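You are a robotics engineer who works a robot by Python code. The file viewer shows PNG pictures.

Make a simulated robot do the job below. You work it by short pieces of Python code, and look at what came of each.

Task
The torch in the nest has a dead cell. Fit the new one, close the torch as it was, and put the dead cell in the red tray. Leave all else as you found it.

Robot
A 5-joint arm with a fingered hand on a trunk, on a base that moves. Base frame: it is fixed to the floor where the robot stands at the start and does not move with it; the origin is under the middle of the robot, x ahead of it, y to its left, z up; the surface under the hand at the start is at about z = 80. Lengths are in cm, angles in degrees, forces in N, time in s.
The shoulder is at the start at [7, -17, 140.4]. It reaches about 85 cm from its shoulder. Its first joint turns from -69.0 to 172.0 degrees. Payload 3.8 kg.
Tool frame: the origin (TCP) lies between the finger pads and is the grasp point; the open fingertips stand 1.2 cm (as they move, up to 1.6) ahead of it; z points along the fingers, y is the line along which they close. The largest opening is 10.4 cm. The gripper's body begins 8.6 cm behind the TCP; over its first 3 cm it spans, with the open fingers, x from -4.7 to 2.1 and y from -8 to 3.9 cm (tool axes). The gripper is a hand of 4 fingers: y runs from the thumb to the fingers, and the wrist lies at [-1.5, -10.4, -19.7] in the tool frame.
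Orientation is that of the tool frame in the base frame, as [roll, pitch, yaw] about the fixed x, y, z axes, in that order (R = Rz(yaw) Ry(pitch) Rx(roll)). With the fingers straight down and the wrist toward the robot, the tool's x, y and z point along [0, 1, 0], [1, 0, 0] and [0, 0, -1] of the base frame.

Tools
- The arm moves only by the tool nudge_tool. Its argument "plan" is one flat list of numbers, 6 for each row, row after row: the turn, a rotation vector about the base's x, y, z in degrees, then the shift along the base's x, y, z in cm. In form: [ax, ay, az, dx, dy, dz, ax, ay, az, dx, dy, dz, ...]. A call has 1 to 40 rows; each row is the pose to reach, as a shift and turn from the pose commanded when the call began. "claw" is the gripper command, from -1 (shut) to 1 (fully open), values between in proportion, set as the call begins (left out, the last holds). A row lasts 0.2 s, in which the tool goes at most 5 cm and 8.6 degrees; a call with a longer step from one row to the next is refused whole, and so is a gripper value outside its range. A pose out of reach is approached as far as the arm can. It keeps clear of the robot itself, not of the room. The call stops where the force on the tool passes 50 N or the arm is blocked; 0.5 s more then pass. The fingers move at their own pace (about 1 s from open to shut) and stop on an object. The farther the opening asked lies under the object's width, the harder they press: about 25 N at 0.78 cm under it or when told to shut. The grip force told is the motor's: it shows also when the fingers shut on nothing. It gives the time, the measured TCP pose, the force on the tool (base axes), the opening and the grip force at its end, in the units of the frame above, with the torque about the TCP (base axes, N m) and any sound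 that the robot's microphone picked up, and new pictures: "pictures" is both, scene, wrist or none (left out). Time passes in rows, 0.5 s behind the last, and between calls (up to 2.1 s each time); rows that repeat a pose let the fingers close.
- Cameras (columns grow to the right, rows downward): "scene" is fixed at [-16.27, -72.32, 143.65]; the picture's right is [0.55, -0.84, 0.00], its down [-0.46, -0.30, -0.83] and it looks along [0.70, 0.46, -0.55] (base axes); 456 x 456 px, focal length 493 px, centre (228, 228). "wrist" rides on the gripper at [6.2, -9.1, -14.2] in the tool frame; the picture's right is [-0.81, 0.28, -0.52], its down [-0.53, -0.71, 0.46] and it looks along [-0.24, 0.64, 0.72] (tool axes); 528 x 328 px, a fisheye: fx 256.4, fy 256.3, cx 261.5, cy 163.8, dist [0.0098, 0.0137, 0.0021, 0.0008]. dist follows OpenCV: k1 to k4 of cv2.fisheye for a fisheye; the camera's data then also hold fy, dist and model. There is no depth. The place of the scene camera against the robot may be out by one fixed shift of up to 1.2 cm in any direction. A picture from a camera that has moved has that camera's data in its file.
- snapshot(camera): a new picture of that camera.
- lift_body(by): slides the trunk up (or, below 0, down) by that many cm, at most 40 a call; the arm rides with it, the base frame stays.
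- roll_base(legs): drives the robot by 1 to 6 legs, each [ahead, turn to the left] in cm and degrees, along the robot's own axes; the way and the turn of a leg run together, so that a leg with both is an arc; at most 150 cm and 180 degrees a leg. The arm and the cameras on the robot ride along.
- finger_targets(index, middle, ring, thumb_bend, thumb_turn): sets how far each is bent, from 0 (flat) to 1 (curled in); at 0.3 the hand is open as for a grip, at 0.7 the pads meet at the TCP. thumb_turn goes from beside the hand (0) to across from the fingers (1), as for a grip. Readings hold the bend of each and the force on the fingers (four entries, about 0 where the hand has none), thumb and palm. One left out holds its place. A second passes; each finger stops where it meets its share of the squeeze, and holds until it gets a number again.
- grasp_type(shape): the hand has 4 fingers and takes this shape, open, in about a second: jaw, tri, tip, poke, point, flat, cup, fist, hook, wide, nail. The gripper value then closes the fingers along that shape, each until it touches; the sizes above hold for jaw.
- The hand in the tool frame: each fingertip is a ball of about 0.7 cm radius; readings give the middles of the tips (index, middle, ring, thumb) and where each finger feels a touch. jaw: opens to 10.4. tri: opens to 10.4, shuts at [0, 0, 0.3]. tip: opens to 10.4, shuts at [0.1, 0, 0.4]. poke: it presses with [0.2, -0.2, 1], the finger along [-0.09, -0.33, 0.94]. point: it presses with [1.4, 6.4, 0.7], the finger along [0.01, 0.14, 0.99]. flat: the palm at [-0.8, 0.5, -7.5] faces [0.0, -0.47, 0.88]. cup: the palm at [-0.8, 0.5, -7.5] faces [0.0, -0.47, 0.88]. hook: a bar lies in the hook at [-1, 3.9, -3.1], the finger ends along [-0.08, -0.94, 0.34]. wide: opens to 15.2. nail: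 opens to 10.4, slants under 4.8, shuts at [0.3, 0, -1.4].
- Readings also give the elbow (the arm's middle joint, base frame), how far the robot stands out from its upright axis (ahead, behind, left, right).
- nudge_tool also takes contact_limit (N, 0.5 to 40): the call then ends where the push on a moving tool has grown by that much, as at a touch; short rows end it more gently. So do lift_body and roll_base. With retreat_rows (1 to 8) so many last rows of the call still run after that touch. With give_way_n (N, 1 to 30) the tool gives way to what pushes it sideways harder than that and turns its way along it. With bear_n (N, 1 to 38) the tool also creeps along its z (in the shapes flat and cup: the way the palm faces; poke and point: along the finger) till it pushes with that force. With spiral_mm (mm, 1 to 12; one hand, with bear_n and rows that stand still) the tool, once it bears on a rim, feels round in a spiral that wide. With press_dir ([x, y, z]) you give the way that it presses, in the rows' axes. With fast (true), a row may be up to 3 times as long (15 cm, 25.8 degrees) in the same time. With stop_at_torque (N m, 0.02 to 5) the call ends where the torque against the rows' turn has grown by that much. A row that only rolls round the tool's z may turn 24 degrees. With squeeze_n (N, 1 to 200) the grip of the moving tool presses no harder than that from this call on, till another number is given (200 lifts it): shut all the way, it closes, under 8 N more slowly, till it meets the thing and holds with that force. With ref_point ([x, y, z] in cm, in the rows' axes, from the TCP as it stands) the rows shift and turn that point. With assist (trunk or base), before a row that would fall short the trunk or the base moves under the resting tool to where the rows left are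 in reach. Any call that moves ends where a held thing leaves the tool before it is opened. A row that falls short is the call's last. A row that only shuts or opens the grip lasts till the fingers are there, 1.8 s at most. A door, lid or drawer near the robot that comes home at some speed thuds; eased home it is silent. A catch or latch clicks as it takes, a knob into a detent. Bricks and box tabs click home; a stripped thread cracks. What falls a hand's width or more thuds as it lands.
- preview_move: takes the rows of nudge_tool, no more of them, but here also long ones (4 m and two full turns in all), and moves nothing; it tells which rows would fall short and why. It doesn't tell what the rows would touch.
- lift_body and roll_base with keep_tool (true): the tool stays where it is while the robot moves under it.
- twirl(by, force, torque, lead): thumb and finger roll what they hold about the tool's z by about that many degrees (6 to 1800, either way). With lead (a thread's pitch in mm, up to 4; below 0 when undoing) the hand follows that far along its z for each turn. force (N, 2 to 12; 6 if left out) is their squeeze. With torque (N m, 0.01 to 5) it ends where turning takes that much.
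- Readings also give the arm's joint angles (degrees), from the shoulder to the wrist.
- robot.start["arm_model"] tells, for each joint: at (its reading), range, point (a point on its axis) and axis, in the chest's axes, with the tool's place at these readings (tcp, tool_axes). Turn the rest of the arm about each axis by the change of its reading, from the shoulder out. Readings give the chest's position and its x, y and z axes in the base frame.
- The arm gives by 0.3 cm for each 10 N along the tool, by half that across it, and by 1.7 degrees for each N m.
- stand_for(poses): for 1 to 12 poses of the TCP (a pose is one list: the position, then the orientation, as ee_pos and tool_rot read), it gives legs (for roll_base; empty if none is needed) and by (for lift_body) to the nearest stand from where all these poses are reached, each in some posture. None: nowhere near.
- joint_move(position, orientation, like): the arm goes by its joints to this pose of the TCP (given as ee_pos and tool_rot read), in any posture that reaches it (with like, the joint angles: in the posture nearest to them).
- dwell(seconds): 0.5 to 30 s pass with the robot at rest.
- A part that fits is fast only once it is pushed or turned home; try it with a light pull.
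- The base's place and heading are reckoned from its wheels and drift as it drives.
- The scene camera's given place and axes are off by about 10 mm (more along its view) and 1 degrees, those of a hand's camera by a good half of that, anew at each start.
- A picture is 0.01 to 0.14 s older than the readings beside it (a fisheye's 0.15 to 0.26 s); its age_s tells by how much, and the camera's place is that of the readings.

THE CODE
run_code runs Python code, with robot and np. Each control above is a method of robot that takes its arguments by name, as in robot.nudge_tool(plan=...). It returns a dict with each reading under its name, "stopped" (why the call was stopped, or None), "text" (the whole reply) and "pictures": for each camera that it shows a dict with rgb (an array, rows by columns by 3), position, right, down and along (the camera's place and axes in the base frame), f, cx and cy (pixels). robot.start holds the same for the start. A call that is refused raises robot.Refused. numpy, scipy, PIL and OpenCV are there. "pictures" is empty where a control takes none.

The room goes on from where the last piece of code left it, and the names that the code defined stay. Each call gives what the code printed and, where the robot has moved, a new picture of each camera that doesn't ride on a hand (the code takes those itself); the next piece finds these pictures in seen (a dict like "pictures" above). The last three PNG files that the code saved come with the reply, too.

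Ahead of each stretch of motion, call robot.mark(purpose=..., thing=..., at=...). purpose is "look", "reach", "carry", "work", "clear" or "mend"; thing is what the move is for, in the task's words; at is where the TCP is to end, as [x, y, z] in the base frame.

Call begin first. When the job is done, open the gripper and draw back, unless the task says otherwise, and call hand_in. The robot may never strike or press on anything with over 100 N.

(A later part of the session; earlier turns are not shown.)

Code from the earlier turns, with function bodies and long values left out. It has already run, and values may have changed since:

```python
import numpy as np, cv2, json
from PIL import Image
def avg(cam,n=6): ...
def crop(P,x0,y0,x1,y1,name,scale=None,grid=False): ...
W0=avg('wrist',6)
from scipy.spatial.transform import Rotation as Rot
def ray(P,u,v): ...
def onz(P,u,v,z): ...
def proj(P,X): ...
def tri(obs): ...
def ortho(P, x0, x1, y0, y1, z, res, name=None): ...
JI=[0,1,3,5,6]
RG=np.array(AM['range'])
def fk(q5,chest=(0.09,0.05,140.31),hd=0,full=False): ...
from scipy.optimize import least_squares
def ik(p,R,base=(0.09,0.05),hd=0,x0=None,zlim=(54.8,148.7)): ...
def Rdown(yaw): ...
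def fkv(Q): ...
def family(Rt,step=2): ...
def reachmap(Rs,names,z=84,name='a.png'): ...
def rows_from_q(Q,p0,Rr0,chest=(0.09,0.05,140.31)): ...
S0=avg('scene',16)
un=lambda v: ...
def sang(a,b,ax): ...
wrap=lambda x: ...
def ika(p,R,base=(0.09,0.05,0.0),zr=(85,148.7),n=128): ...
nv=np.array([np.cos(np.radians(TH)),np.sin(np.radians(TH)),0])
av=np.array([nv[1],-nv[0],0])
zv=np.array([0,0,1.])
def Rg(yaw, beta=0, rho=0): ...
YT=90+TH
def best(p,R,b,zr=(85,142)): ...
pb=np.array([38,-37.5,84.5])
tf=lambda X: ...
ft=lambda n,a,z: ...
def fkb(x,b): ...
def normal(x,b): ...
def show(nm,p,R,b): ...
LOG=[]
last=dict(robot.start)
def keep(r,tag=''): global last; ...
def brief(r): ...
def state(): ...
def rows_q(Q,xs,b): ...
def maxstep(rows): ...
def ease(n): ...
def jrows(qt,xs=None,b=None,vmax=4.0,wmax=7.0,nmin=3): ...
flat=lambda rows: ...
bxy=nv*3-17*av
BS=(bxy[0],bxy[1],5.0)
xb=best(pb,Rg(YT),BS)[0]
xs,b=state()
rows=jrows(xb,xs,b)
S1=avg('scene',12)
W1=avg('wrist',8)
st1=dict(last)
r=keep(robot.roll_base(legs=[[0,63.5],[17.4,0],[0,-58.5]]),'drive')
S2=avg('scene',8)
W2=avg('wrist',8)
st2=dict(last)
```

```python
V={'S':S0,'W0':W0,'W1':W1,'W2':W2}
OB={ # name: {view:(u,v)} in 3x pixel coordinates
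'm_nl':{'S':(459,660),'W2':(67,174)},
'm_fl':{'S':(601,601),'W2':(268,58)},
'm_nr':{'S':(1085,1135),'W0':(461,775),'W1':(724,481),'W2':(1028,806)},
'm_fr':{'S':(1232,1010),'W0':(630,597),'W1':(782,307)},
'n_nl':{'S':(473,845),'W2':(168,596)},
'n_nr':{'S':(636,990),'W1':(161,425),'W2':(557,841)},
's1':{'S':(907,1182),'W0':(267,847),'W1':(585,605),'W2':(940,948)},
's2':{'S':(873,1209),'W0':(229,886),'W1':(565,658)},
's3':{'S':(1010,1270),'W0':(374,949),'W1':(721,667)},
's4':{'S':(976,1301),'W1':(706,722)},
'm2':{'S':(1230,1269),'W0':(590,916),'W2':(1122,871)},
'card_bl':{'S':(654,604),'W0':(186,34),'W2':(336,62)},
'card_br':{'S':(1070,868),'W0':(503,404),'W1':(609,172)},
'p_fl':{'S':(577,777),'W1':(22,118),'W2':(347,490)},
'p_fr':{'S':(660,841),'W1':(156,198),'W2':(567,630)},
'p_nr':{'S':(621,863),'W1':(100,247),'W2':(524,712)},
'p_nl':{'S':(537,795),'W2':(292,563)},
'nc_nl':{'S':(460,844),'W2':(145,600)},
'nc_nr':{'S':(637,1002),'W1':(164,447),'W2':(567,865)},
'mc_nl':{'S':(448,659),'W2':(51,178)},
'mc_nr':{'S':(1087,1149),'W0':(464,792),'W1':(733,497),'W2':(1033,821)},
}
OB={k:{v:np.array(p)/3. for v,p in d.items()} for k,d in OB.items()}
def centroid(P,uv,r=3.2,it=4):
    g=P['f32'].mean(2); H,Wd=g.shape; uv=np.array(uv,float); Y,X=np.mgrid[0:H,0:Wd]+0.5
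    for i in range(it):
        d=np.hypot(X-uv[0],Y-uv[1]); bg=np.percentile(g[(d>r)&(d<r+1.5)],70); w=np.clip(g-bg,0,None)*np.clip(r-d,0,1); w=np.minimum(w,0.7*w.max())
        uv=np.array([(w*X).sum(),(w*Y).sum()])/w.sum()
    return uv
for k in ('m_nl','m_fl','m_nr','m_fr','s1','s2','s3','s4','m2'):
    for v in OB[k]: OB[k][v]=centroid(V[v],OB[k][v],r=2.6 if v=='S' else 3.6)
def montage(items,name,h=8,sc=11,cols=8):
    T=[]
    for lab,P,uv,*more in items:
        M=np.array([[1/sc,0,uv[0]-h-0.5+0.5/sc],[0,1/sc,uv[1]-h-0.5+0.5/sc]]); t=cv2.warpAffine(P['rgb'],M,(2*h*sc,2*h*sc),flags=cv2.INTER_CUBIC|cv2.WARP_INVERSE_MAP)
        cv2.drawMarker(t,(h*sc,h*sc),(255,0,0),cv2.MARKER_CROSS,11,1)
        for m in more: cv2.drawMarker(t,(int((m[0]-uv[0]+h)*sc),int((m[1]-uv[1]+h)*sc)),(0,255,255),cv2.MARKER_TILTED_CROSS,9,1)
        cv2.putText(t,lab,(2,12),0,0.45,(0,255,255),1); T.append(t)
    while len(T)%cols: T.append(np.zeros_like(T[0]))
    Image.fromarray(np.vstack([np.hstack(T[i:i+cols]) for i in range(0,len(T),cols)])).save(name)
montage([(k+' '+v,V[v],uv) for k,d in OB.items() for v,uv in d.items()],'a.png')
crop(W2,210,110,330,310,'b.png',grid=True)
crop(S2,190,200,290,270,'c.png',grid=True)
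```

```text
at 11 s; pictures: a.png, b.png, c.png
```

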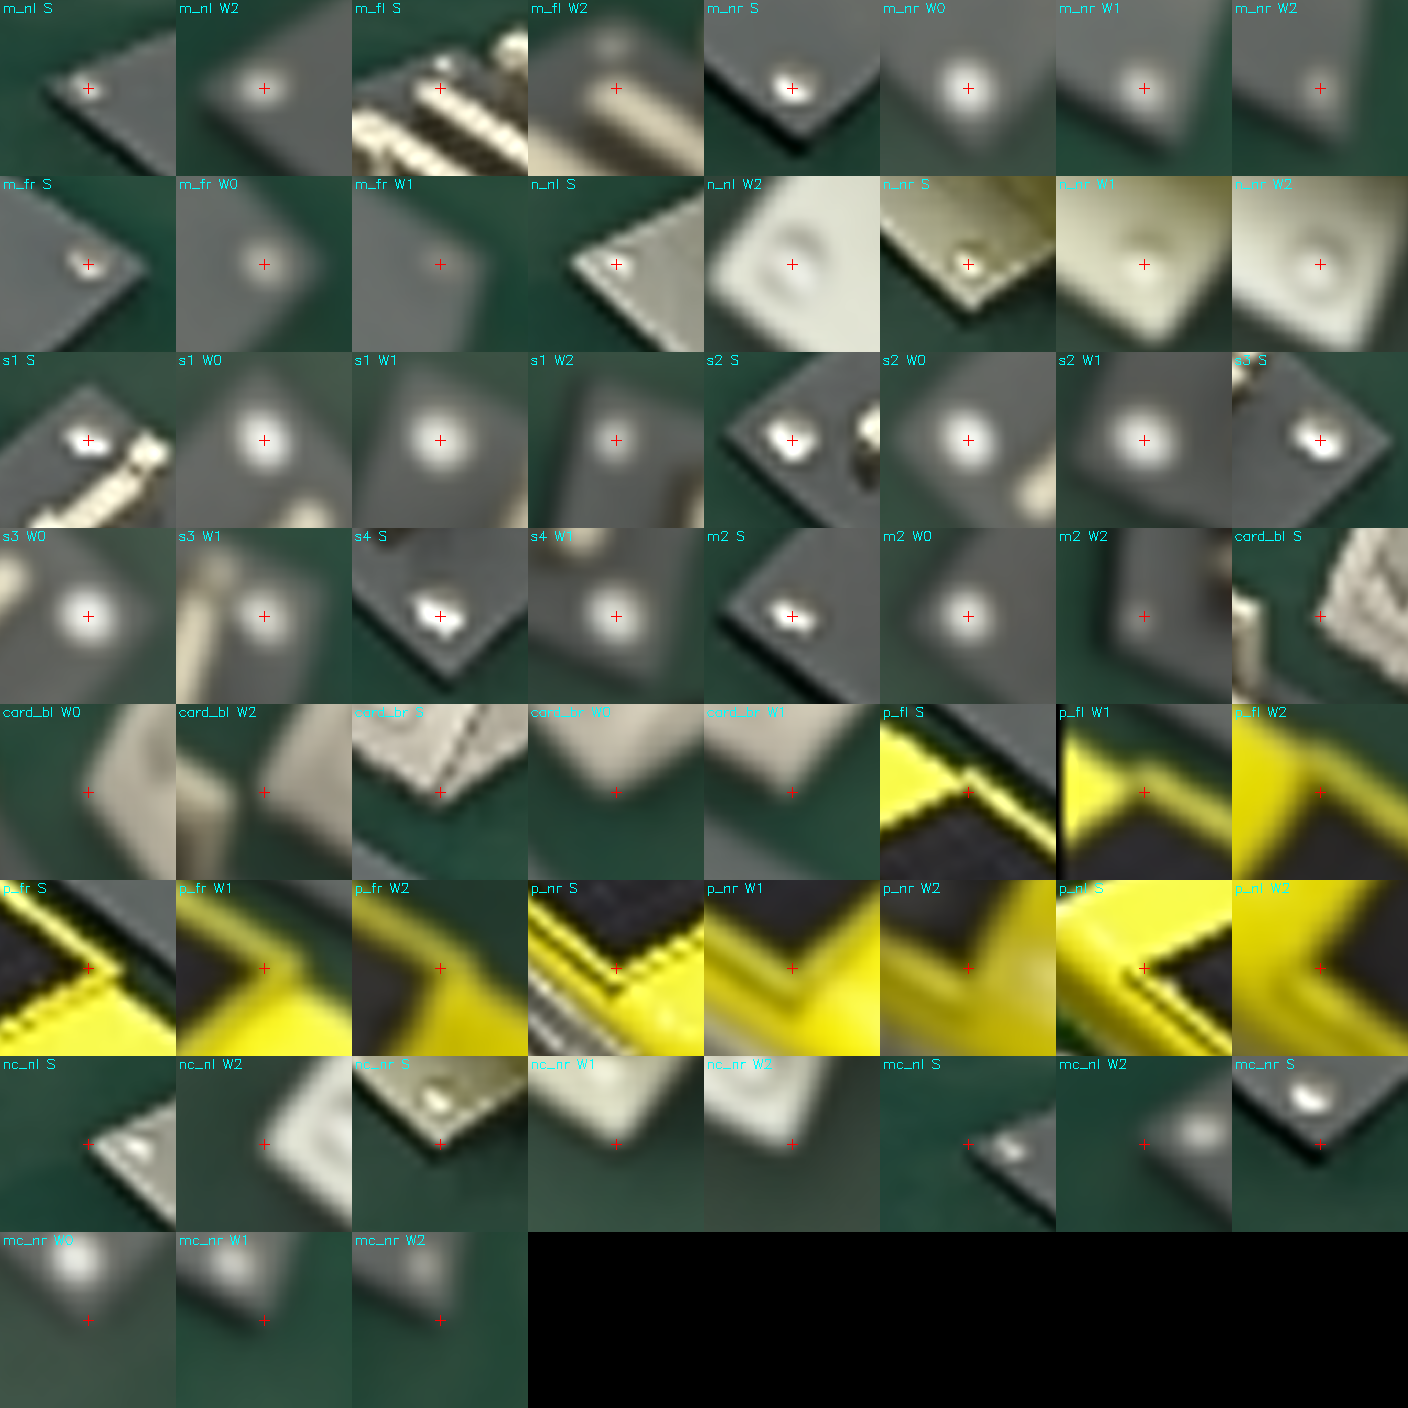

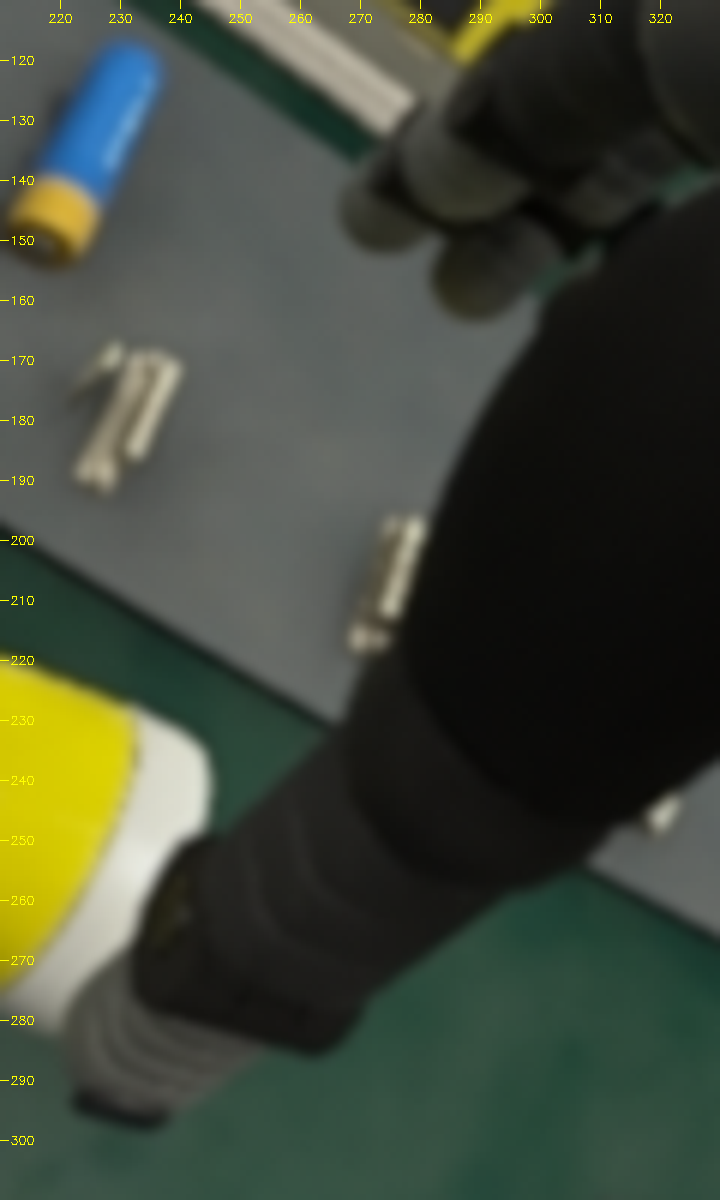

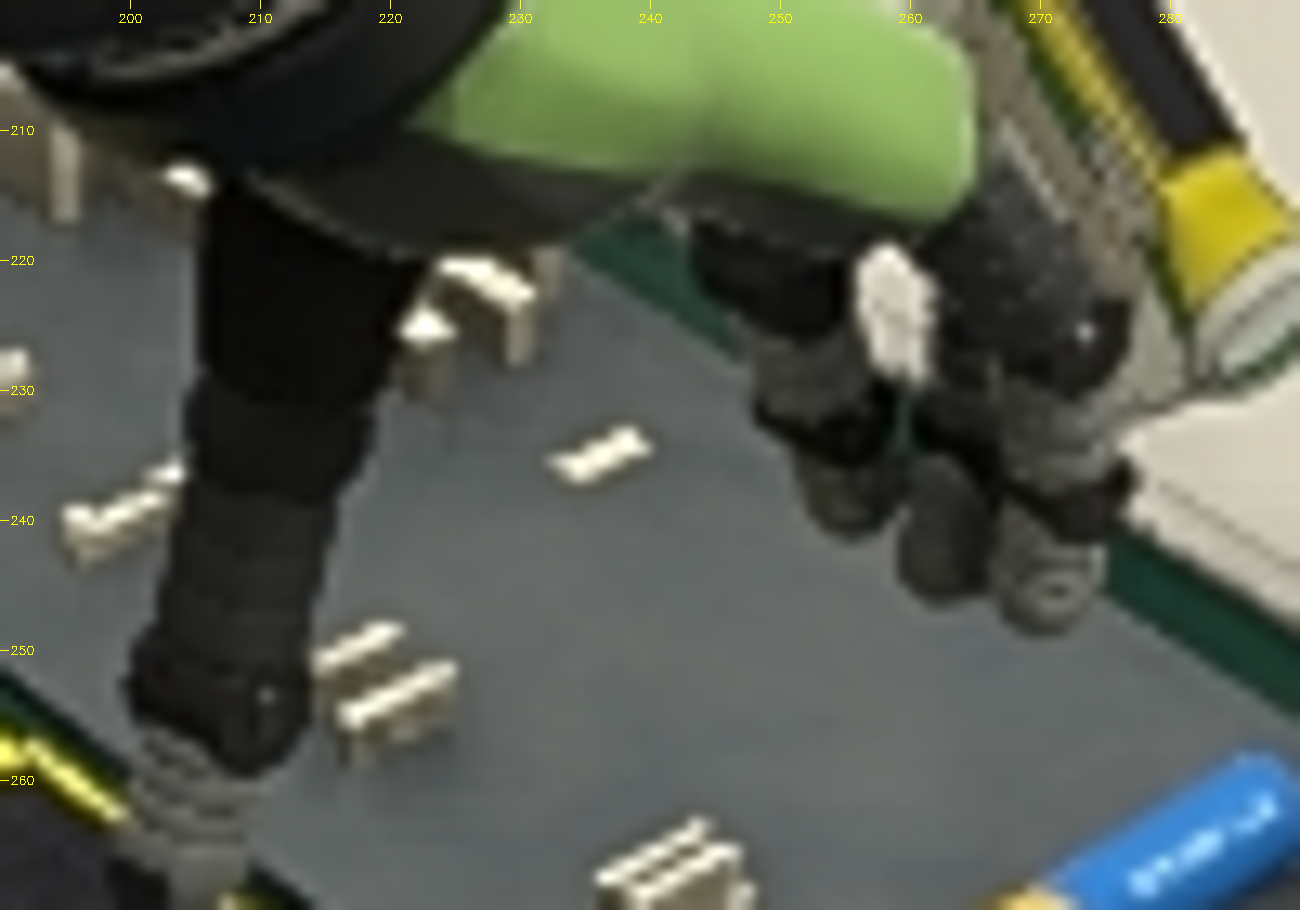

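```python
OB['m_fl']={'S':np.array([200.5,200.4]),'W2':np.array([89.3,19.2])}
def pose_of(st): return np.array(st['ee_pos'],float),Rot.from_euler('xyz',st['tool_rot'],degrees=True).as_matrix()
def camR(P):
    M=np.stack([P['right'],P['down'],P['along']],1); U,_,Vt=np.linalg.svd(M); return U@Vt
ST={'W0':robot.start,'W1':st1,'W2':st2}
for v in ST:
    p,R=pose_of(ST[v]); print(v,R.T@(V[v]['position']-p),Rot.from_matrix(R.T@camR(V[v])).as_euler('xyz',degrees=True))
MP0=np.mean([pose_of(ST[v])[1].T@(V[v]['position']-pose_of(ST[v])[0]) for v in ST],0)
MR0=Rot.from_matrix([pose_of(ST[v])[1].T@camR(V[v]) for v in ST]).mean().as_matrix()
rv=lambda x:Rot.from_rotvec(np.radians(x)).as_matrix()
def mkcam(P,pos,R):
    Q=dict(P); Q['position']=pos; Q['right'],Q['down'],Q['along']=R[:,0],R[:,1],R[:,2]; return Q
def fused(st):
    p,R=pose_of(st); q=np.array(st['joint angles'])[JI]; c=st['chest position']; rb=st['robot x, y, heading']; ax=np.array(st['chest axes'])
    hd=(np.degrees(np.arctan2(ax[0][1],ax[0][0]))+rb[2])/2
    p2,R2=fk(q,((c[0]+rb[0])/2,(c[1]+rb[1])/2,c[2]),hd)
    return 0.6*p+0.4*p2,Rot.from_matrix([R,R2]).mean().as_matrix()
TIPW=[((0.59,5.85,0.33),(274.3,144.8)),((-1.11,5.87,0.36),(289.8,156.3)),((-0.04,-5.93,0.2),(232.5,285))]
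TIPS={'W2':[((0.59,5.85,0.33),(255.3,238.2)),((-1.11,5.87,0.36),(262.5,243.2)),((-2.77,5.88,0.01),(270.5,245.2)),((-0.04,-5.93,0.2),(204.7,265))]}
OLD={'W0','W1'}
def BA(verbose=True):
    names=list(OB); views=[v for v in V if v!='S']
    X0=np.array([tri([(V[v],*uv) for v,uv in OB[k].items()])[0] for k in names])
    nom={v:fused(ST[v]) for v in views}
    def unpack(x):
        mp=MP0+x[0:3]; mR=rv(x[3:6])@MR0; cams={'S':mkcam(S0,S0['position']+x[6:9],rv(x[9:12])@camR(S0))}; tools={}
        for i,v in enumerate(views):
            d=x[15+6*i:21+6*i]; p,R=nom[v]; p=p+d[:3]; R=rv(d[3:])@R
            if v in OLD: Rz=rv([0,0,x[14]]); p=Rz@p+[x[12],x[13],0]; R=Rz@R
            tools[v]=(p,R); cams[v]=mkcam(V[v],p+R@mp,R@mR)
        return mp,mR,cams,tools,x[15+6*len(views):].reshape(-1,3)
    def res(x):
        mp,mR,cams,tools,X=unpack(x); r=[]
        for k,Xk in zip(names,X):
            for v,uv in OB[k].items(): r+=list((proj(cams[v],Xk)[0]-uv)/0.4)
        ct=mkcam(W0,mp,mR)
        for t,uv in TIPW: r+=list((proj(ct,t)[0]-uv)/1.5)
        for v,L in TIPS.items():
            for t,uv in L: r+=list((proj(cams['S'],tools[v][0]+tools[v][1]@t)[0]-uv)/0.8)
        r+=list(x[0:3]/0.4)+list(x[3:6]/0.5)+list(x[6:9]/1.0)+list(x[9:12]/0.7)+list(x[12:15]/[0.7,0.7,1.0])
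        for i in range(len(views)): r+=list(x[15+6*i:21+6*i]/[0.08,0.08,0.08,0.15,0.15,0.15])
        zs=np.array([X[names.index(k)][2] for k in ('m_nl','m_fl','m_nr','m_fr','s1','s2','s3','s4','m2','n_nl','n_nr')]); r+=list((zs-zs.mean())/0.05)
        zs=np.array([X[names.index(k)][2] for k in ('p_fl','p_fr','p_nr','p_nl')]); r+=list((zs-zs.mean())/0.05)
        return np.array(r)
    sol=least_squares(res,np.r_[np.zeros(15+6*len(views)),X0.ravel()],loss='soft_l1',f_scale=1.5)
    mp,mR,cams,tools,X=unpack(sol.x); cov=np.linalg.inv(sol.jac.T@sol.jac); sd=np.sqrt(np.diag(cov))
    if verbose:
        print('cost',sol.cost,'mount',sol.x[:6],'+-',sd[:6],'\nscene',sol.x[6:12],'odo',sol.x[12:15])
        for k,Xk in zip(names,X): print(k,tf(Xk),{v:np.round(proj(cams[v],Xk)[0]-uv,1).tolist() for v,uv in OB[k].items()})
        print('sd X',sd[15+6*len(views):].reshape(-1,3)[names.index('p_fr')])
        print('tips',[np.round(proj(mkcam(W0,mp,mR),t)[0]-uv,1) for t,uv in TIPW],[np.round(proj(cams['S'],tools[v][0]+tools[v][1]@t)[0]-uv,1) for v,L in TIPS.items() for t,uv in L])
    return mp,mR,cams,tools,dict(zip(names,X))
MP,MR,CAM,TOOL,LM=BA()
for a,b_ in (('m_nl','m_nr'),('m_fl','m_fr'),('n_nl','n_nr'),('nc_nl','nc_nr'),('p_fl','p_fr'),('p_nl','p_nr'),('s1','s3')):
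    d=LM[b_]-LM[a]; print(a,b_,np.linalg.norm(d),np.degrees(np.arctan2(d[1],d[0]))+90)
```

```text
W0 [  6.24  -9.18 -14.02] [ 32.16  31.21 161.35]
W1 [  6.11  -9.16 -14.18] [ 32.12  31.06 161.38]
W2 [  6.34  -9.21 -14.29] [ 32.15  31.14 161.24]
cost 21.612491162225382 mount [-0.2  -0.26  0.01  0.43 -0.56 -0.21] +- [0.1  0.12 0.14 0.23 0.18 0.28] 
scene [ 0.05  0.61 -0.5  -1.07 -0.23  0.5 ] odo [ 0.03 -0.32  0.13]
m_nl [ 53.75 -10.89  80.41] {'S': [-0.2, -0.2], 'W2': [0.2, 0.1]}
m_fl [ 67.87 -11.03  80.42] {'S': [0.6, -0.0], 'W2': [-0.3, 0.0]}
m_nr [54.42 48.27 80.42] {'S': [0.0, 0.0], 'W0': [0.2, -0.1], 'W1': [-0.1, 0.1], 'W2': [-0.0, 0.1]}
m_fr [68.44 48.03 80.4 ] {'S': [-0.2, -0.2], 'W0': [0.1, 0.0], 'W1': [0.2, 0.2]}
n_nl [42.39  8.46 80.42] {'S': [0.0, 0.2], 'W2': [-0.0, -0.1]}
n_nr [42.65 25.32 80.44] {'S': [0.3, 0.2], 'W1': [-0.0, 0.2], 'W2': [-0.2, -0.1]}
s1 [45.09 44.28 80.39] {'S': [-0.0, -0.0], 'W0': [-0.1, 0.0], 'W1': [-0.1, -0.1], 'W2': [0.3, 0.1]}
s2 [42.5  44.35 80.4 ] {'S': [-0.1, -0.1], 'W0': [0.0, 0.1], 'W1': [0.1, 0.0]}
s3 [45.2  50.92 80.4 ] {'S': [-0.0, -0.2], 'W0': [0.1, 0.0], 'W1': [0.1, 0.1]}
s4 [42.59 50.97 80.4 ] {'S': [-0.0, -0.2], 'W1': [0.1, 0.1]}
m2 [53.52 57.69 80.43] {'S': [0.2, -0.0], 'W0': [0.0, -0.1], 'W2': [-0.4, 0.2]}
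card_bl [70.58 -7.76 80.65] {'S': [-0.2, 0.1], 'W0': [0.1, -0.0], 'W2': [0.1, -0.0]}
card_br [71.1  34.4  80.41] {'S': [0.1, 0.2], 'W0': [-0.1, 0.2], 'W1': [-0.1, -0.6]}
p_fl [47.56 13.   86.38] {'S': [-0.2, -0.4], 'W1': [-0.4, 0.2], 'W2': [0.4, -0.1]}
p_fr [47.71 21.31 86.41] {'S': [0.7, 0.1], 'W1': [0.1, -0.2], 'W2': [-0.4, 0.2]}
p_nr [44.62 21.36 86.41] {'S': [0.1, 0.0], 'W1': [0.2, -0.1], 'W2': [-0.2, 0.1]}
p_nl [44.51 13.04 86.39] {'S': [0.0, -0.1], 'W2': [-0.0, 0.0]}
nc_nl [41.72  7.9  80.53] {'S': [-0.1, -0.0], 'W2': [0.1, -0.0]}
nc_nr [41.98 26.06 80.49] {'S': [-0.4, 0.2], 'W1': [0.2, -0.2], 'W2': [-0.0, 0.1]}
mc_nl [ 52.83 -10.98  80.79] {'S': [0.0, 0.0], 'W2': [-0.0, -0.0]}
mc_nr [53.82 48.92 80.42] {'S': [0.1, 0.4], 'W0': [-0.3, 0.1], 'W1': [-0.2, -0.1], 'W2': [0.4, -0.5]}
sd X [0.13 0.11 0.15]
tips [array([0.2, 0.5]), array([ 0.1, -0.1]), array([ 1.7, -1.9])] [array([ 0.1, -0.1]), array([-0.1, -0.5]), array([-0.9,  0.2]), array([-0.7,  1.7])]
m_nl m_nr 59.161907867764484 -15.653802794036366
m_fl m_fr 59.057621099189994 -15.744677850854274
n_nl n_nr 16.85502602274666 -15.416043135199288
nc_nl nc_nr 18.15404378883798 -15.48487088510447
p_fl p_fr 8.312272235460464 -15.245887472895973
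p_nl p_nr 8.314885827076239 -15.518919239180278
s1 s3 6.637900117463782 -15.374611563866864
at 11 s; pictures: none, as the robot has not moved
```

```python
TH=-15.6; YT=90+TH
nv=np.array([np.cos(np.radians(TH)),np.sin(np.radians(TH)),0]); av=np.array([nv[1],-nv[0],0])
TF=np.stack([nv,av,zv],0)   # rows: n,a,z
tf=lambda X:np.array(X)@TF.T
ftv=lambda X:np.array(X,float)@TF
for k in LM: print(k,tf(LM[k]),end='; ')
from scipy.ndimage import map_coordinates
def circ(n0,a0,z0,r,t0=0,t1=360,m=60):
    t=np.radians(np.linspace(t0,t1,m)); return ftv(np.stack([n0+r*np.cos(t),np.full(m,a0),z0+r*np.sin(t)],1))
def edges(P,pts,rng=2.5):
    uv=proj(P,pts); d=np.gradient(uv,axis=0); nrm=np.stack([-d[:,1],d[:,0]],1); nrm/=np.linalg.norm(nrm,axis=1)[:,None]
    s=np.arange(-rng-0.5,rng+0.51,0.1); G=uv[:,None,:]+s[None,:,None]*nrm[:,None,:]
    im=P['f32']; prof=np.stack([map_coordinates(im[:,:,c],[G[...,1]-0.5,G[...,0]-0.5],order=3,mode='nearest') for c in range(3)],-1)
    g=np.linalg.norm(prof[:,10:]-prof[:,:-10],axis=2); i=g.argmax(1); off=s[5:-5][i]
    return uv+off[:,None]*nrm,nrm,g.max(1)
def fitedges(model,x0,it=4,rng=(3,2,1.5,1.2),prior=None):
    x=np.array(x0,float)
    for k in range(it):
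        E=[edges(P,pts,rng[min(k,len(rng)-1)]) for P,pts in model(x)]
        def res(y):
            r=[((proj(P,pts)-e[0])*e[1]).sum(1)*np.minimum(e[2]/15,1) for (P,pts),e in zip(model(y),E)]
            if prior: r.append(prior(y))
            return np.concatenate(r)
        s=least_squares(res,x,loss='soft_l1',f_scale=0.3); x=s.x
    return x,np.sqrt(np.mean(s.fun**2))
def overlay(P,curves,box,name=None,sc=None,cols=None):
    x0,y0,x1,y1=box; sc=sc or max(1,int(1200/max(x1-x0,y1-y0)))
    a=np.array(Image.fromarray(P['rgb']).crop(box).resize(((x1-x0)*sc,(y1-y0)*sc),Image.BICUBIC))
    for i,c in enumerate(curves):
        uv=(proj(P,c)-[x0,y0])*sc; col=cols[i] if cols else (255,0,0)
        if len(uv)==1: cv2.drawMarker(a,tuple(int(k) for k in uv[0]),col,cv2.MARKER_CROSS,12,1)
        else: cv2.polylines(a,[np.int32(uv*16)],False,col,1,cv2.LINE_AA,4)
    if name: Image.fromarray(a).save(name)
    return a
def bez(x):
    n0,z0,a1,a2,Ro,Ri=x
    return [(CAM['W1'],circ(n0,a1,z0,Ro,70,175,25)),(CAM['W1'],circ(n0,a2,z0,Ro-0.05,-110,20,25)),(CAM['W1'],circ(n0,a2,z0,Ri,70,220,25)),
            (CAM['S'],circ(n0,a1,z0,Ro,70,175,25)),(CAM['S'],circ(n0,a2,z0,Ro-0.05,-110,20,25)),(CAM['S'],circ(n0,a2,z0,Ri,70,220,25)),
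            (CAM['W2'],circ(n0,a1,z0,Ro,50,170,25))]
xz,e=fitedges(bez,[45.9,84.2,26.5,27.9,3.0,2.5],rng=(4,3,2,1.5),it=5); print('\nn0,z0,a1,a2,Ro,Ri',xz,e)
n0,z0,a1,a2,Ro,Ri=xz; cs=[circ(n0,a1,z0,Ro),circ(n0,a2,z0,Ro),circ(n0,a2,z0,Ri)]
overlay(CAM['W1'],cs,(40,65,110,145),'a.png');overlay(CAM['S'],cs,(205,280,260,335),'b.png');overlay(CAM['W2'],cs,(170,205,260,300),'c.png');
```

```text
m_nl [ 53.88 -10.23  80.41]; m_fl [ 68.   -10.2   80.42]; m_nr [53.82 48.93 80.42]; m_fr [67.85 48.86 80.4 ]; n_nl [42.28  8.98 80.42]; n_nr [42.33 25.83 80.44]; s1 [44.55 44.83 80.39]; s2 [41.96 44.87 80.4 ]; s3 [44.57 51.47 80.4 ]; s4 [41.97 51.49 80.4 ]; m2 [52.81 58.34 80.43]; card_bl [70.67 -6.9  80.65]; card_br [70.68 35.27 80.41]; p_fl [47.4  13.58 86.38]; p_fr [47.45 21.89 86.41]; p_nr [44.36 21.9  86.41]; p_nl [44.35 13.59 86.39]; nc_nl [41.62  8.41 80.53]; nc_nr [41.66 26.57 80.49]; mc_nl [ 52.96 -10.33  80.79]; mc_nr [53.22 49.57 80.42]; 
n0,z0,a1,a2,Ro,Ri [45.81 84.7  26.78 28.29  2.78  2.64] 0.48866722790224393
at 11 s; pictures: a.png, b.png, c.png
```

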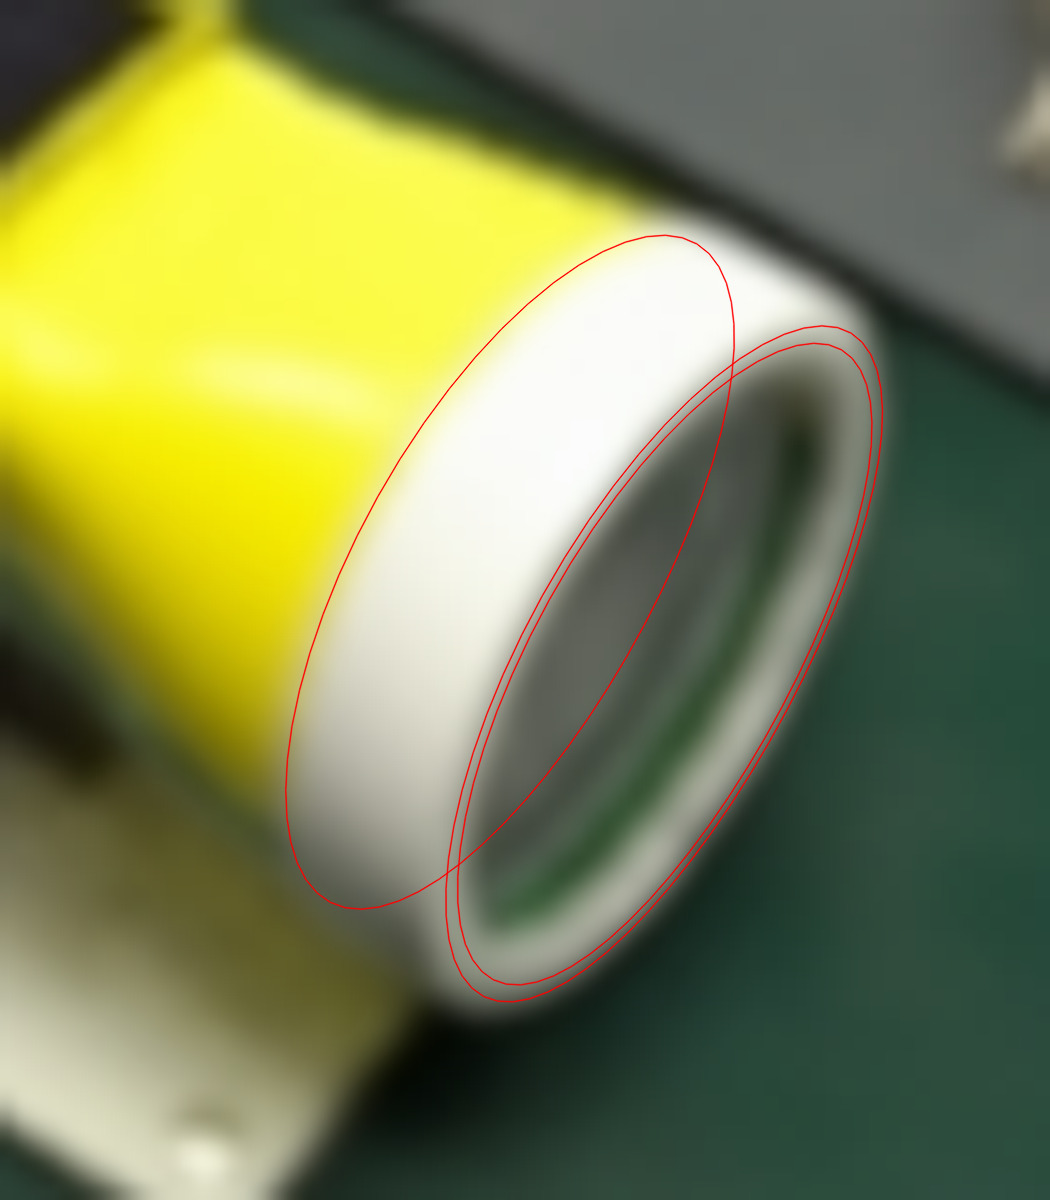

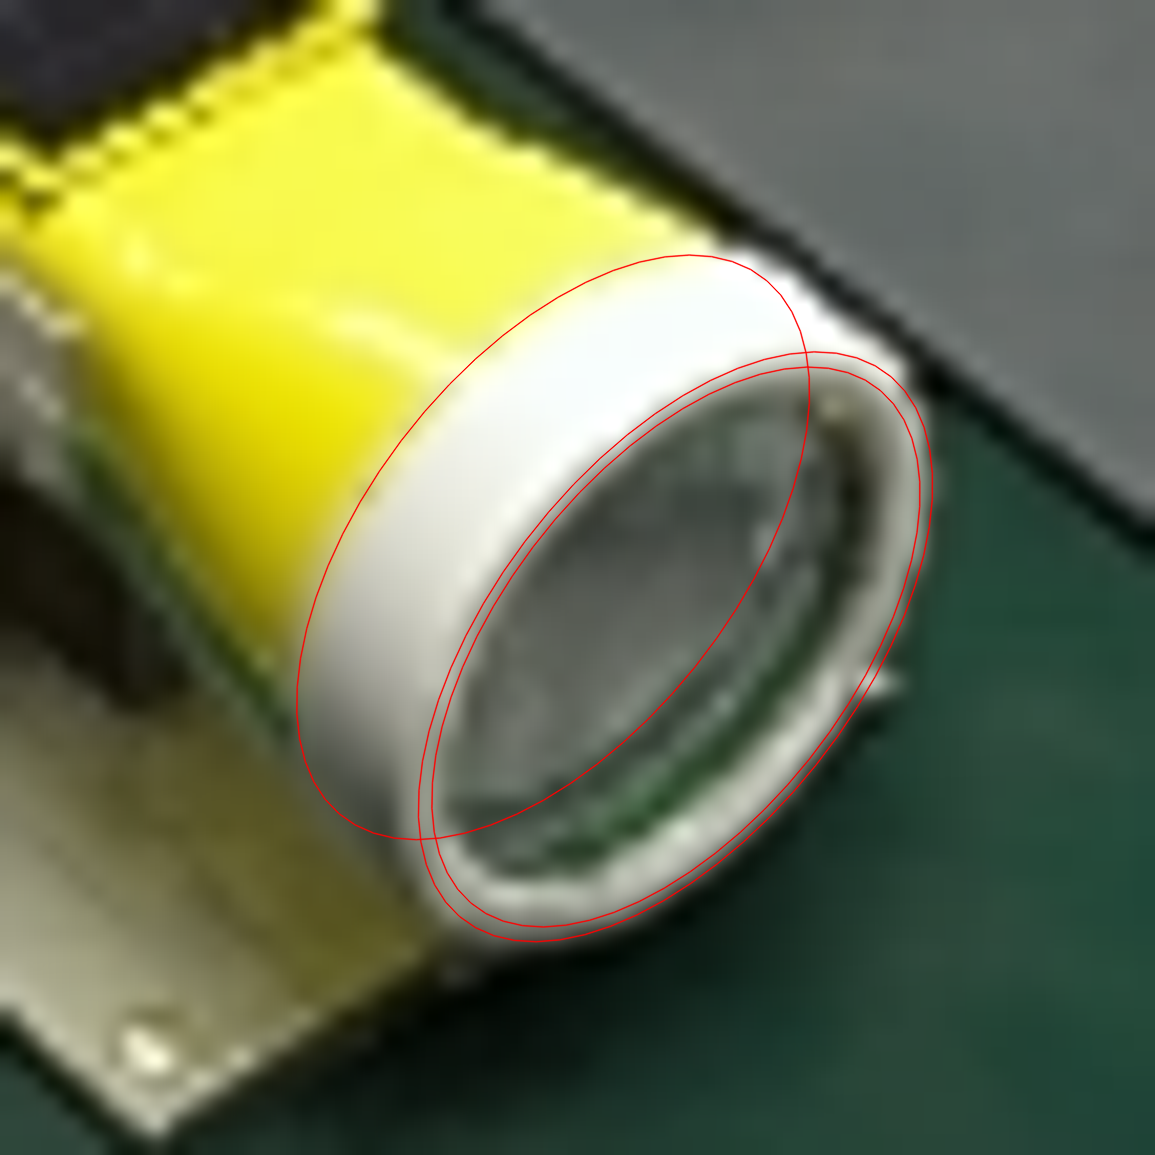

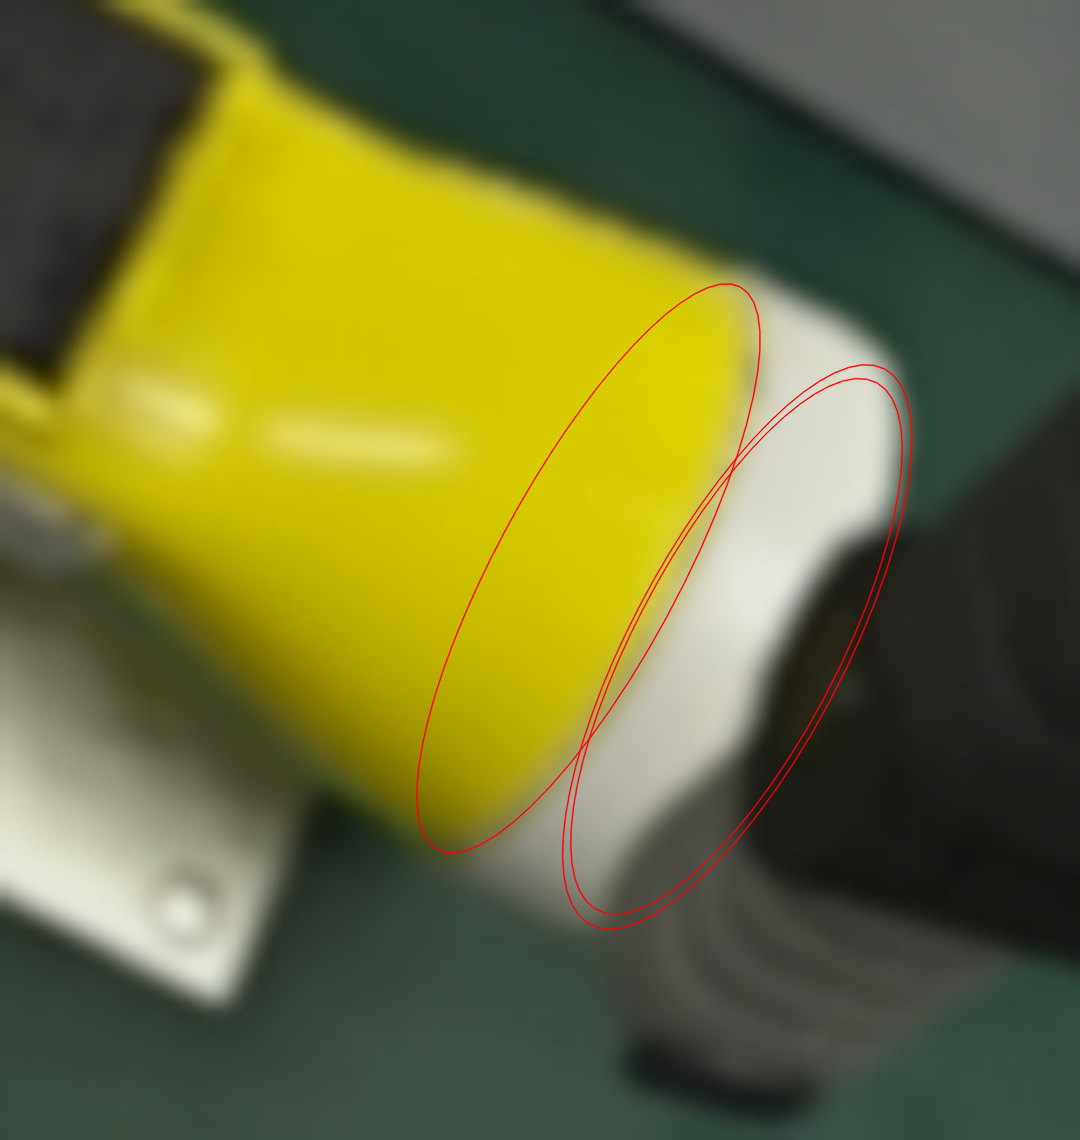

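```python
def sil(P,n0,z0,r,a1,a2,side,m=8):
    c=tf(P['position']); d=np.array([c[0]-n0,c[2]-z0]); t=np.arctan2(d[1],d[0])+side*np.arccos(r/np.linalg.norm(d))
    return ftv(np.stack([np.full(m,n0+r*np.cos(t)),np.linspace(a1,a2,m),np.full(m,z0+r*np.sin(t))],1))
def bez(x):
    n0,z0,a1,a2,Ro,Rf,Ri=x; L=[]
    for v in ('W1','S'):
        L+=[(CAM[v],circ(n0,a1,z0,Ro,70,175,25)),(CAM[v],circ(n0,a2,z0,Rf,-110,10,25)),(CAM[v],circ(n0,a2,z0,Ri,70,200,25)),(CAM[v],sil(CAM[v],n0,z0,Ro,a1+0.2,a2-0.4,-1))]
    L+=[(CAM['W2'],sil(CAM['W2'],n0,z0,Ro,a1+0.2,a2-0.4,s)) for s in (1,-1)]+[(CAM['W2'],circ(n0,a1,z0,Ro-0.1,50,170,25))]
    return L
xz,e=fitedges(bez,[45.88,84.5,26.75,28.3,3.0,2.85,2.55],rng=(2,1.5,1.2),it=5); print('n0,z0,a1,a2,Ro,Rf,Ri',xz,e)
n0,z0,a1,a2,Ro,Rf,Ri=xz; cs=[circ(n0,a1,z0,Ro),circ(n0,a2,z0,Rf),circ(n0,a2,z0,Ri)]
line=lambda p,q,m=30:ftv(np.linspace(p,q,m))
cs+=[line([44.05,11,z0],[44.05,22,z0])]
A=overlay(CAM['W1'],cs,(0,55,110,145),sc=9);B=overlay(CAM['S'],cs,(160,245,270,335),sc=9)
Image.fromarray(np.vstack([A,B])).save('a.png')
def orthoT(P,n0,n1,a0,a1,z,res,name=None,step=1):
    ns=n1-(np.arange(int((n1-n0)*res))+0.5)/res; as_=a0+(np.arange(int((a1-a0)*res))+0.5)/res
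    A,N=np.meshgrid(as_,ns); uv=proj(P,ftv(np.stack([N.ravel(),A.ravel(),np.full(N.size,z)],1))).astype(np.float32)-0.5
    im=cv2.remap(P['rgb'],uv[:,0].reshape(N.shape),uv[:,1].reshape(N.shape),cv2.INTER_CUBIC)
    for n in np.arange(np.ceil(n0/step)*step,n1,step):
        r=int((n1-n)*res); cv2.line(im,(0,r),(8,r),(255,255,0),1); cv2.putText(im,'%g'%n,(10,r+4),0,0.4,(255,255,0),1)
        for a in np.arange(np.ceil(a0/step)*step,a1,step): cv2.circle(im,(int((a-a0)*res),r),1,(255,0,0),-1)
    for a in np.arange(np.ceil(a0/step)*step,a1,step):
        c=int((a-a0)*res); cv2.line(im,(c,0),(c,8),(255,255,0),1); cv2.putText(im,'%g'%a,(c-8,20),0,0.4,(255,255,0),1)
    if name: Image.fromarray(im).save(name)
    return im
Image.fromarray(np.hstack([orthoT(CAM[v],53.5,62,38,44.5,80.9,75) for v in ('W0','W1','S')])).save('b.png')
orthoT(CAM['W2'],41,51,8,30,84.5,65,'c.png');
```

```text
n0,z0,a1,a2,Ro,Rf,Ri [45.89 84.66 26.8  28.19  2.89  2.82  2.51] 0.34534846450238504
at 11 s; pictures: a.png, b.png, c.png
```

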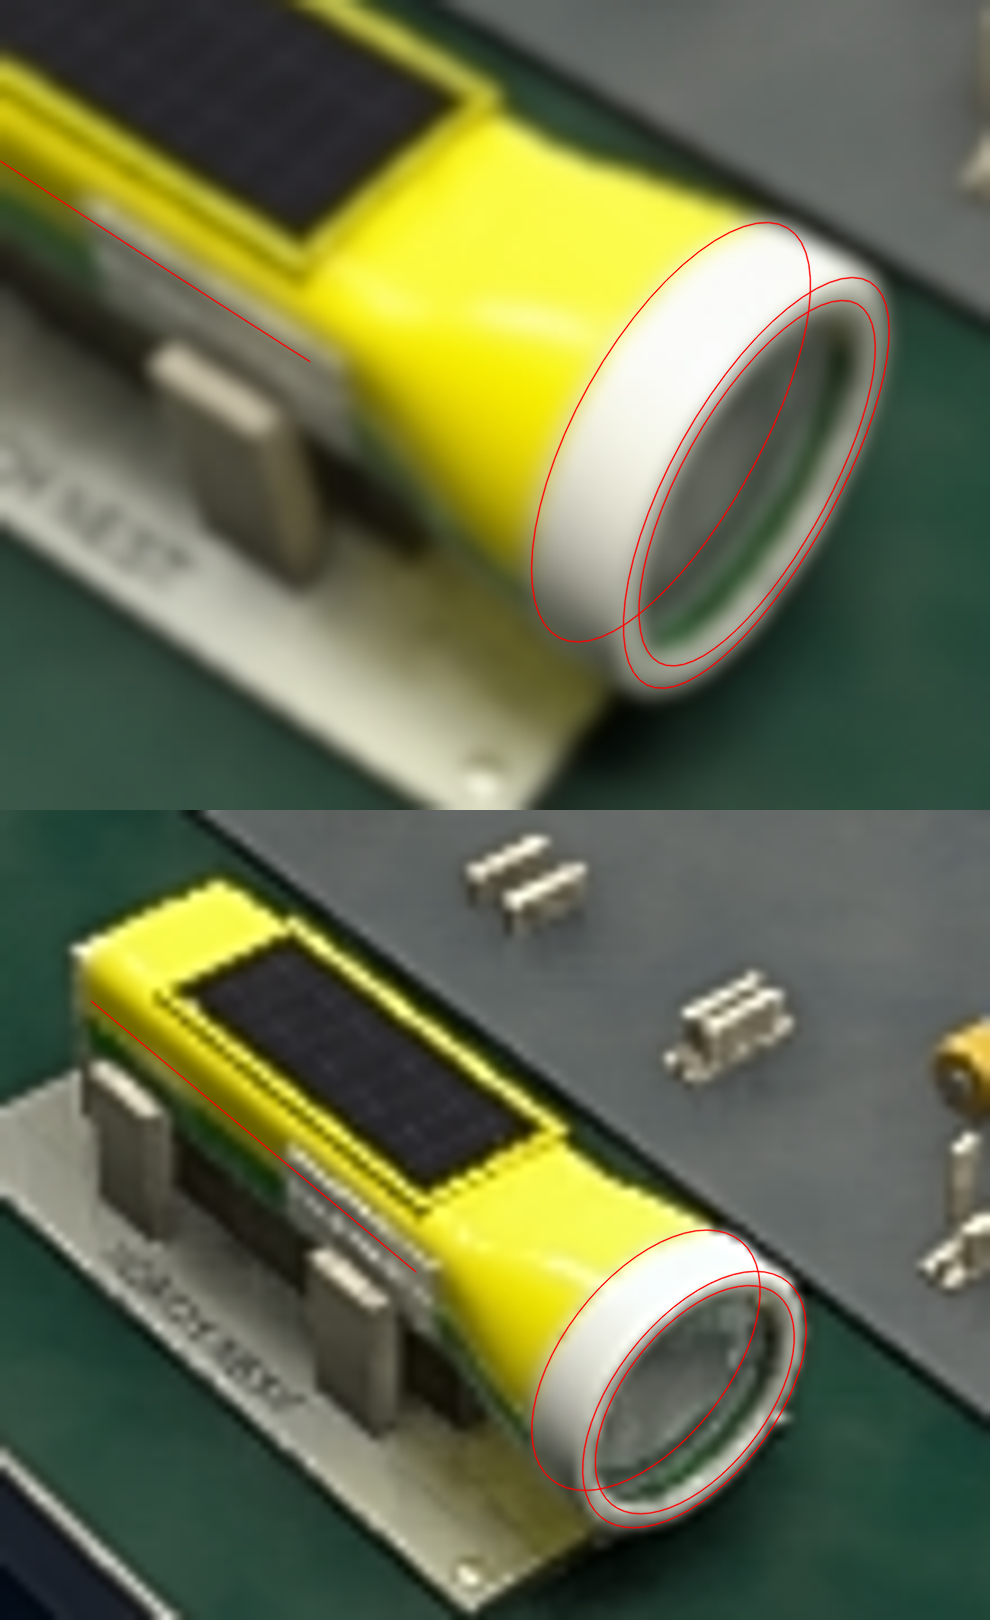

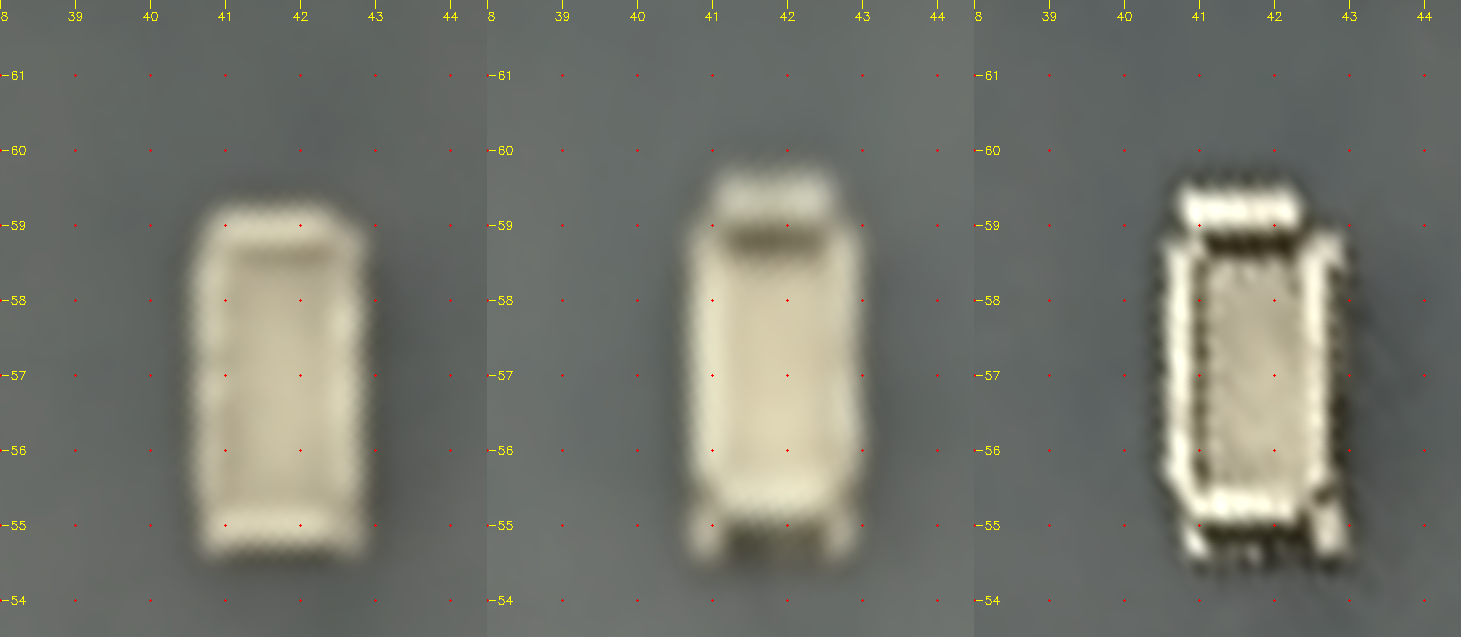

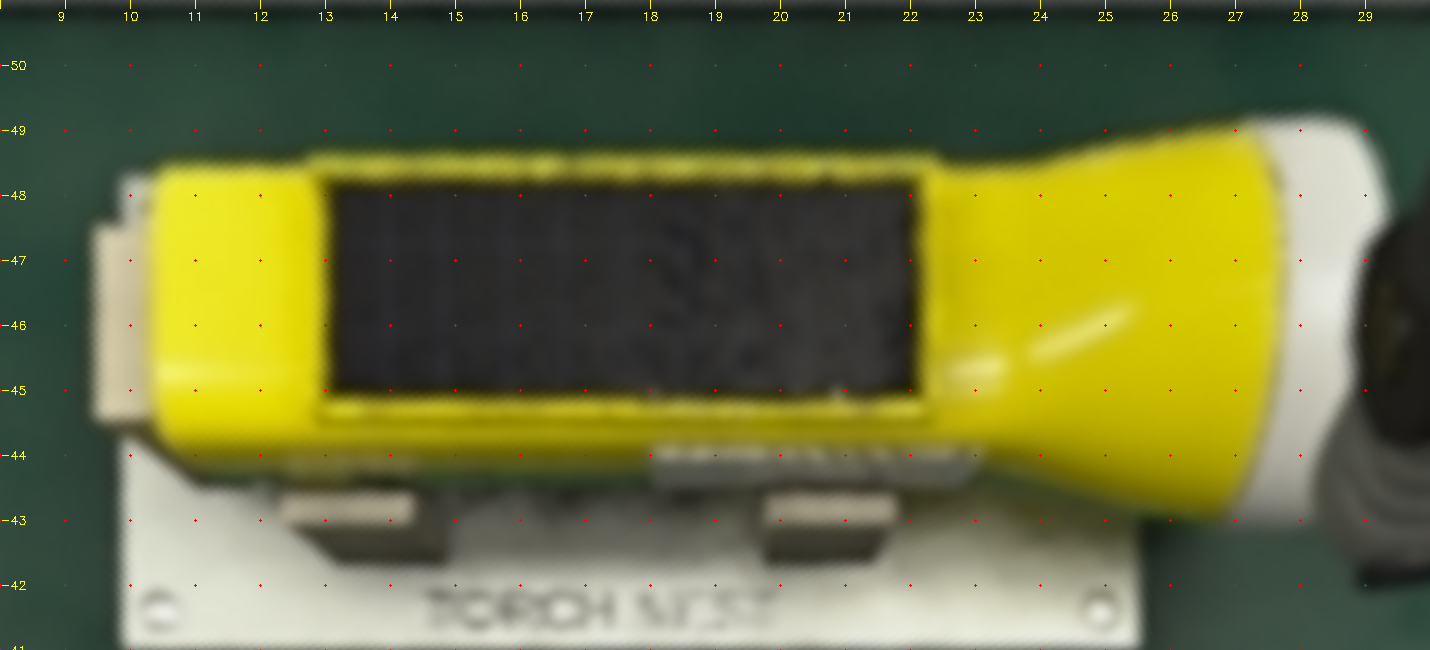

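```python
BB=(7.2,15.52,6.1)
def xnow(): return np.r_[np.array(last['joint angles'])[JI],last['chest position'][2]]
def solve(p,R,x0,b=None):
    b=b or BB
    def f(x):
        pp,RR=fkb(x,b); return np.r_[pp-p,np.degrees(Rot.from_matrix(RR@R.T).as_rotvec())*0.3]
    s=least_squares(f,x0); assert np.linalg.norm(s.fun)<1e-3,s.fun
    m=np.min(np.minimum(s.x[:5]-RG[JI,0],RG[JI,1]-s.x[:5])); assert m>1,s.x
    return s.x
def tilt(R): return Rot.from_matrix(Rdown(YT).T@R).as_rotvec(degrees=True)
claw=lambda w:float(2*w/10.4-1)
p2,R2=TOOL['W2']; print('now',tf(p2),tilt(R2),'fk',tf(fkb(xnow(),BB)[0]),tilt(fkb(xnow(),BB)[1]))
XC=solve(p2,R2,xnow()); print(XC,xnow())   # model state that matches the tool's estimated pose
def arm_to(xt,tag='',vmax=4.0,wmax=7.0,nmin=3,**kw):
    global XC
    rows=jrows(xt,XC,BB,vmax,wmax,nmin); r=keep(robot.nudge_tool(plan=flat(rows),**kw),tag)
    if not r['stopped']: XC=np.r_[xt[:5],XC[5]]
    rep(r); return r
def lift(by,tag='',**kw):
    global XC
    r=keep(robot.lift_body(by=float(by),**kw),tag)
    if not r['stopped']: XC=XC+np.r_[np.zeros(5),by]
    rep(r); return r
def rep(r):
    pc_,Rc=fkb(XC,BB); pm,Rm=fused(r)
    print('[%s] t=%.1f stop=%s cmd'%(LOG[-1][0],r['t'],r['stopped']),tf(pc_),tilt(Rc),'meas',tf(pm),tilt(Rm),'F(n,a,z)',tf(r['wrist_force']),'T',tf(r['torque']),'w',r['grip_width'],'gf',r['grip_force'],'chest',r['chest position'][2])
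    print('     tips',r['fingertips'],'ff',r['finger forces'],{k:r[k] for k in r if k not in robot.start})
robot.mark(purpose='reach',thing="torch's bezel ring",at=[float(v) for v in ft(45.89,27.6,85.3)])
r=keep(robot.grasp_type(shape='tip'),'tip'); rep(r); print(r['bend'])
xg=solve(ft(45.89,27.7,85.3),Rg(YT),XC); print(xg,normal(xg,BB))
r=arm_to(xg,'over bezel',claw=claw(8.2),nmin=4); print(r['bend'])
W3=avg('wrist',6); st3=dict(last); crop(W3,0,0,528,328,'a.png',scale=3)
```

```text
now [46.97 25.25 95.03] [ 0.08 -0.09 -0.52] fk [47.05 25.19 95.12] [-0.01 -0.01 -0.5 ]
[-49.49  66.7   84.98  -8.72  83.26 148.4 ] [-49.4   66.7   85.    -8.7   83.3  148.45]
[tip] t=12.3 stop=None cmd [46.97 25.25 95.03] [ 0.08 -0.09 -0.52] meas [46.98 25.26 95.02] [ 0.   -0.05 -0.6 ] F(n,a,z) [-0.11 -0.39  0.8 ] T [0.   0.01 0.03] w 10.37 gf 0.1 chest 148.34
     tips [[-0.01, 5.82, 0.28], [-0.95, -0.33, -4.46], [-2.56, -0.64, -5.07], [-0.04, -5.93, 0.2]] ff [0.1, 0.0, 0.0, 0.0, 0.1, 0.0] {}
[0.3, 0.92, 0.92, 0.3, 0.97]
[-48.76  64.49  79.39  -3.65  81.42 139.72] (array([-0.68, -0.06,  0.73]), array([-4.46, 24.57, -3.31]))
[over bezel] t=13.6 stop=None cmd [45.89 27.7  93.98] [ 0.  0. -0.] meas [45.86 27.65 93.95] [ 0.06 -0.08 -0.12] F(n,a,z) [ 0.9   0.27 -0.2 ] T [ 0.02 -0.03  0.  ] w 8.12 gf 0.1 chest 148.34
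     tips [[-0.04, 4.74, 0.42], [-0.93, -0.41, -4.65], [-2.48, -0.67, -5.47], [0.01, -4.89, 0.29]] ff [0.1, 0.0, 0.0, 0.0, 0.1, 0.1] {"joints allow a turn about the tool's z of": [0.0, 0.0]}
[0.38, 0.93, 0.95, 0.39, 0.99]
at 14 s; pictures: scene, a.png
```

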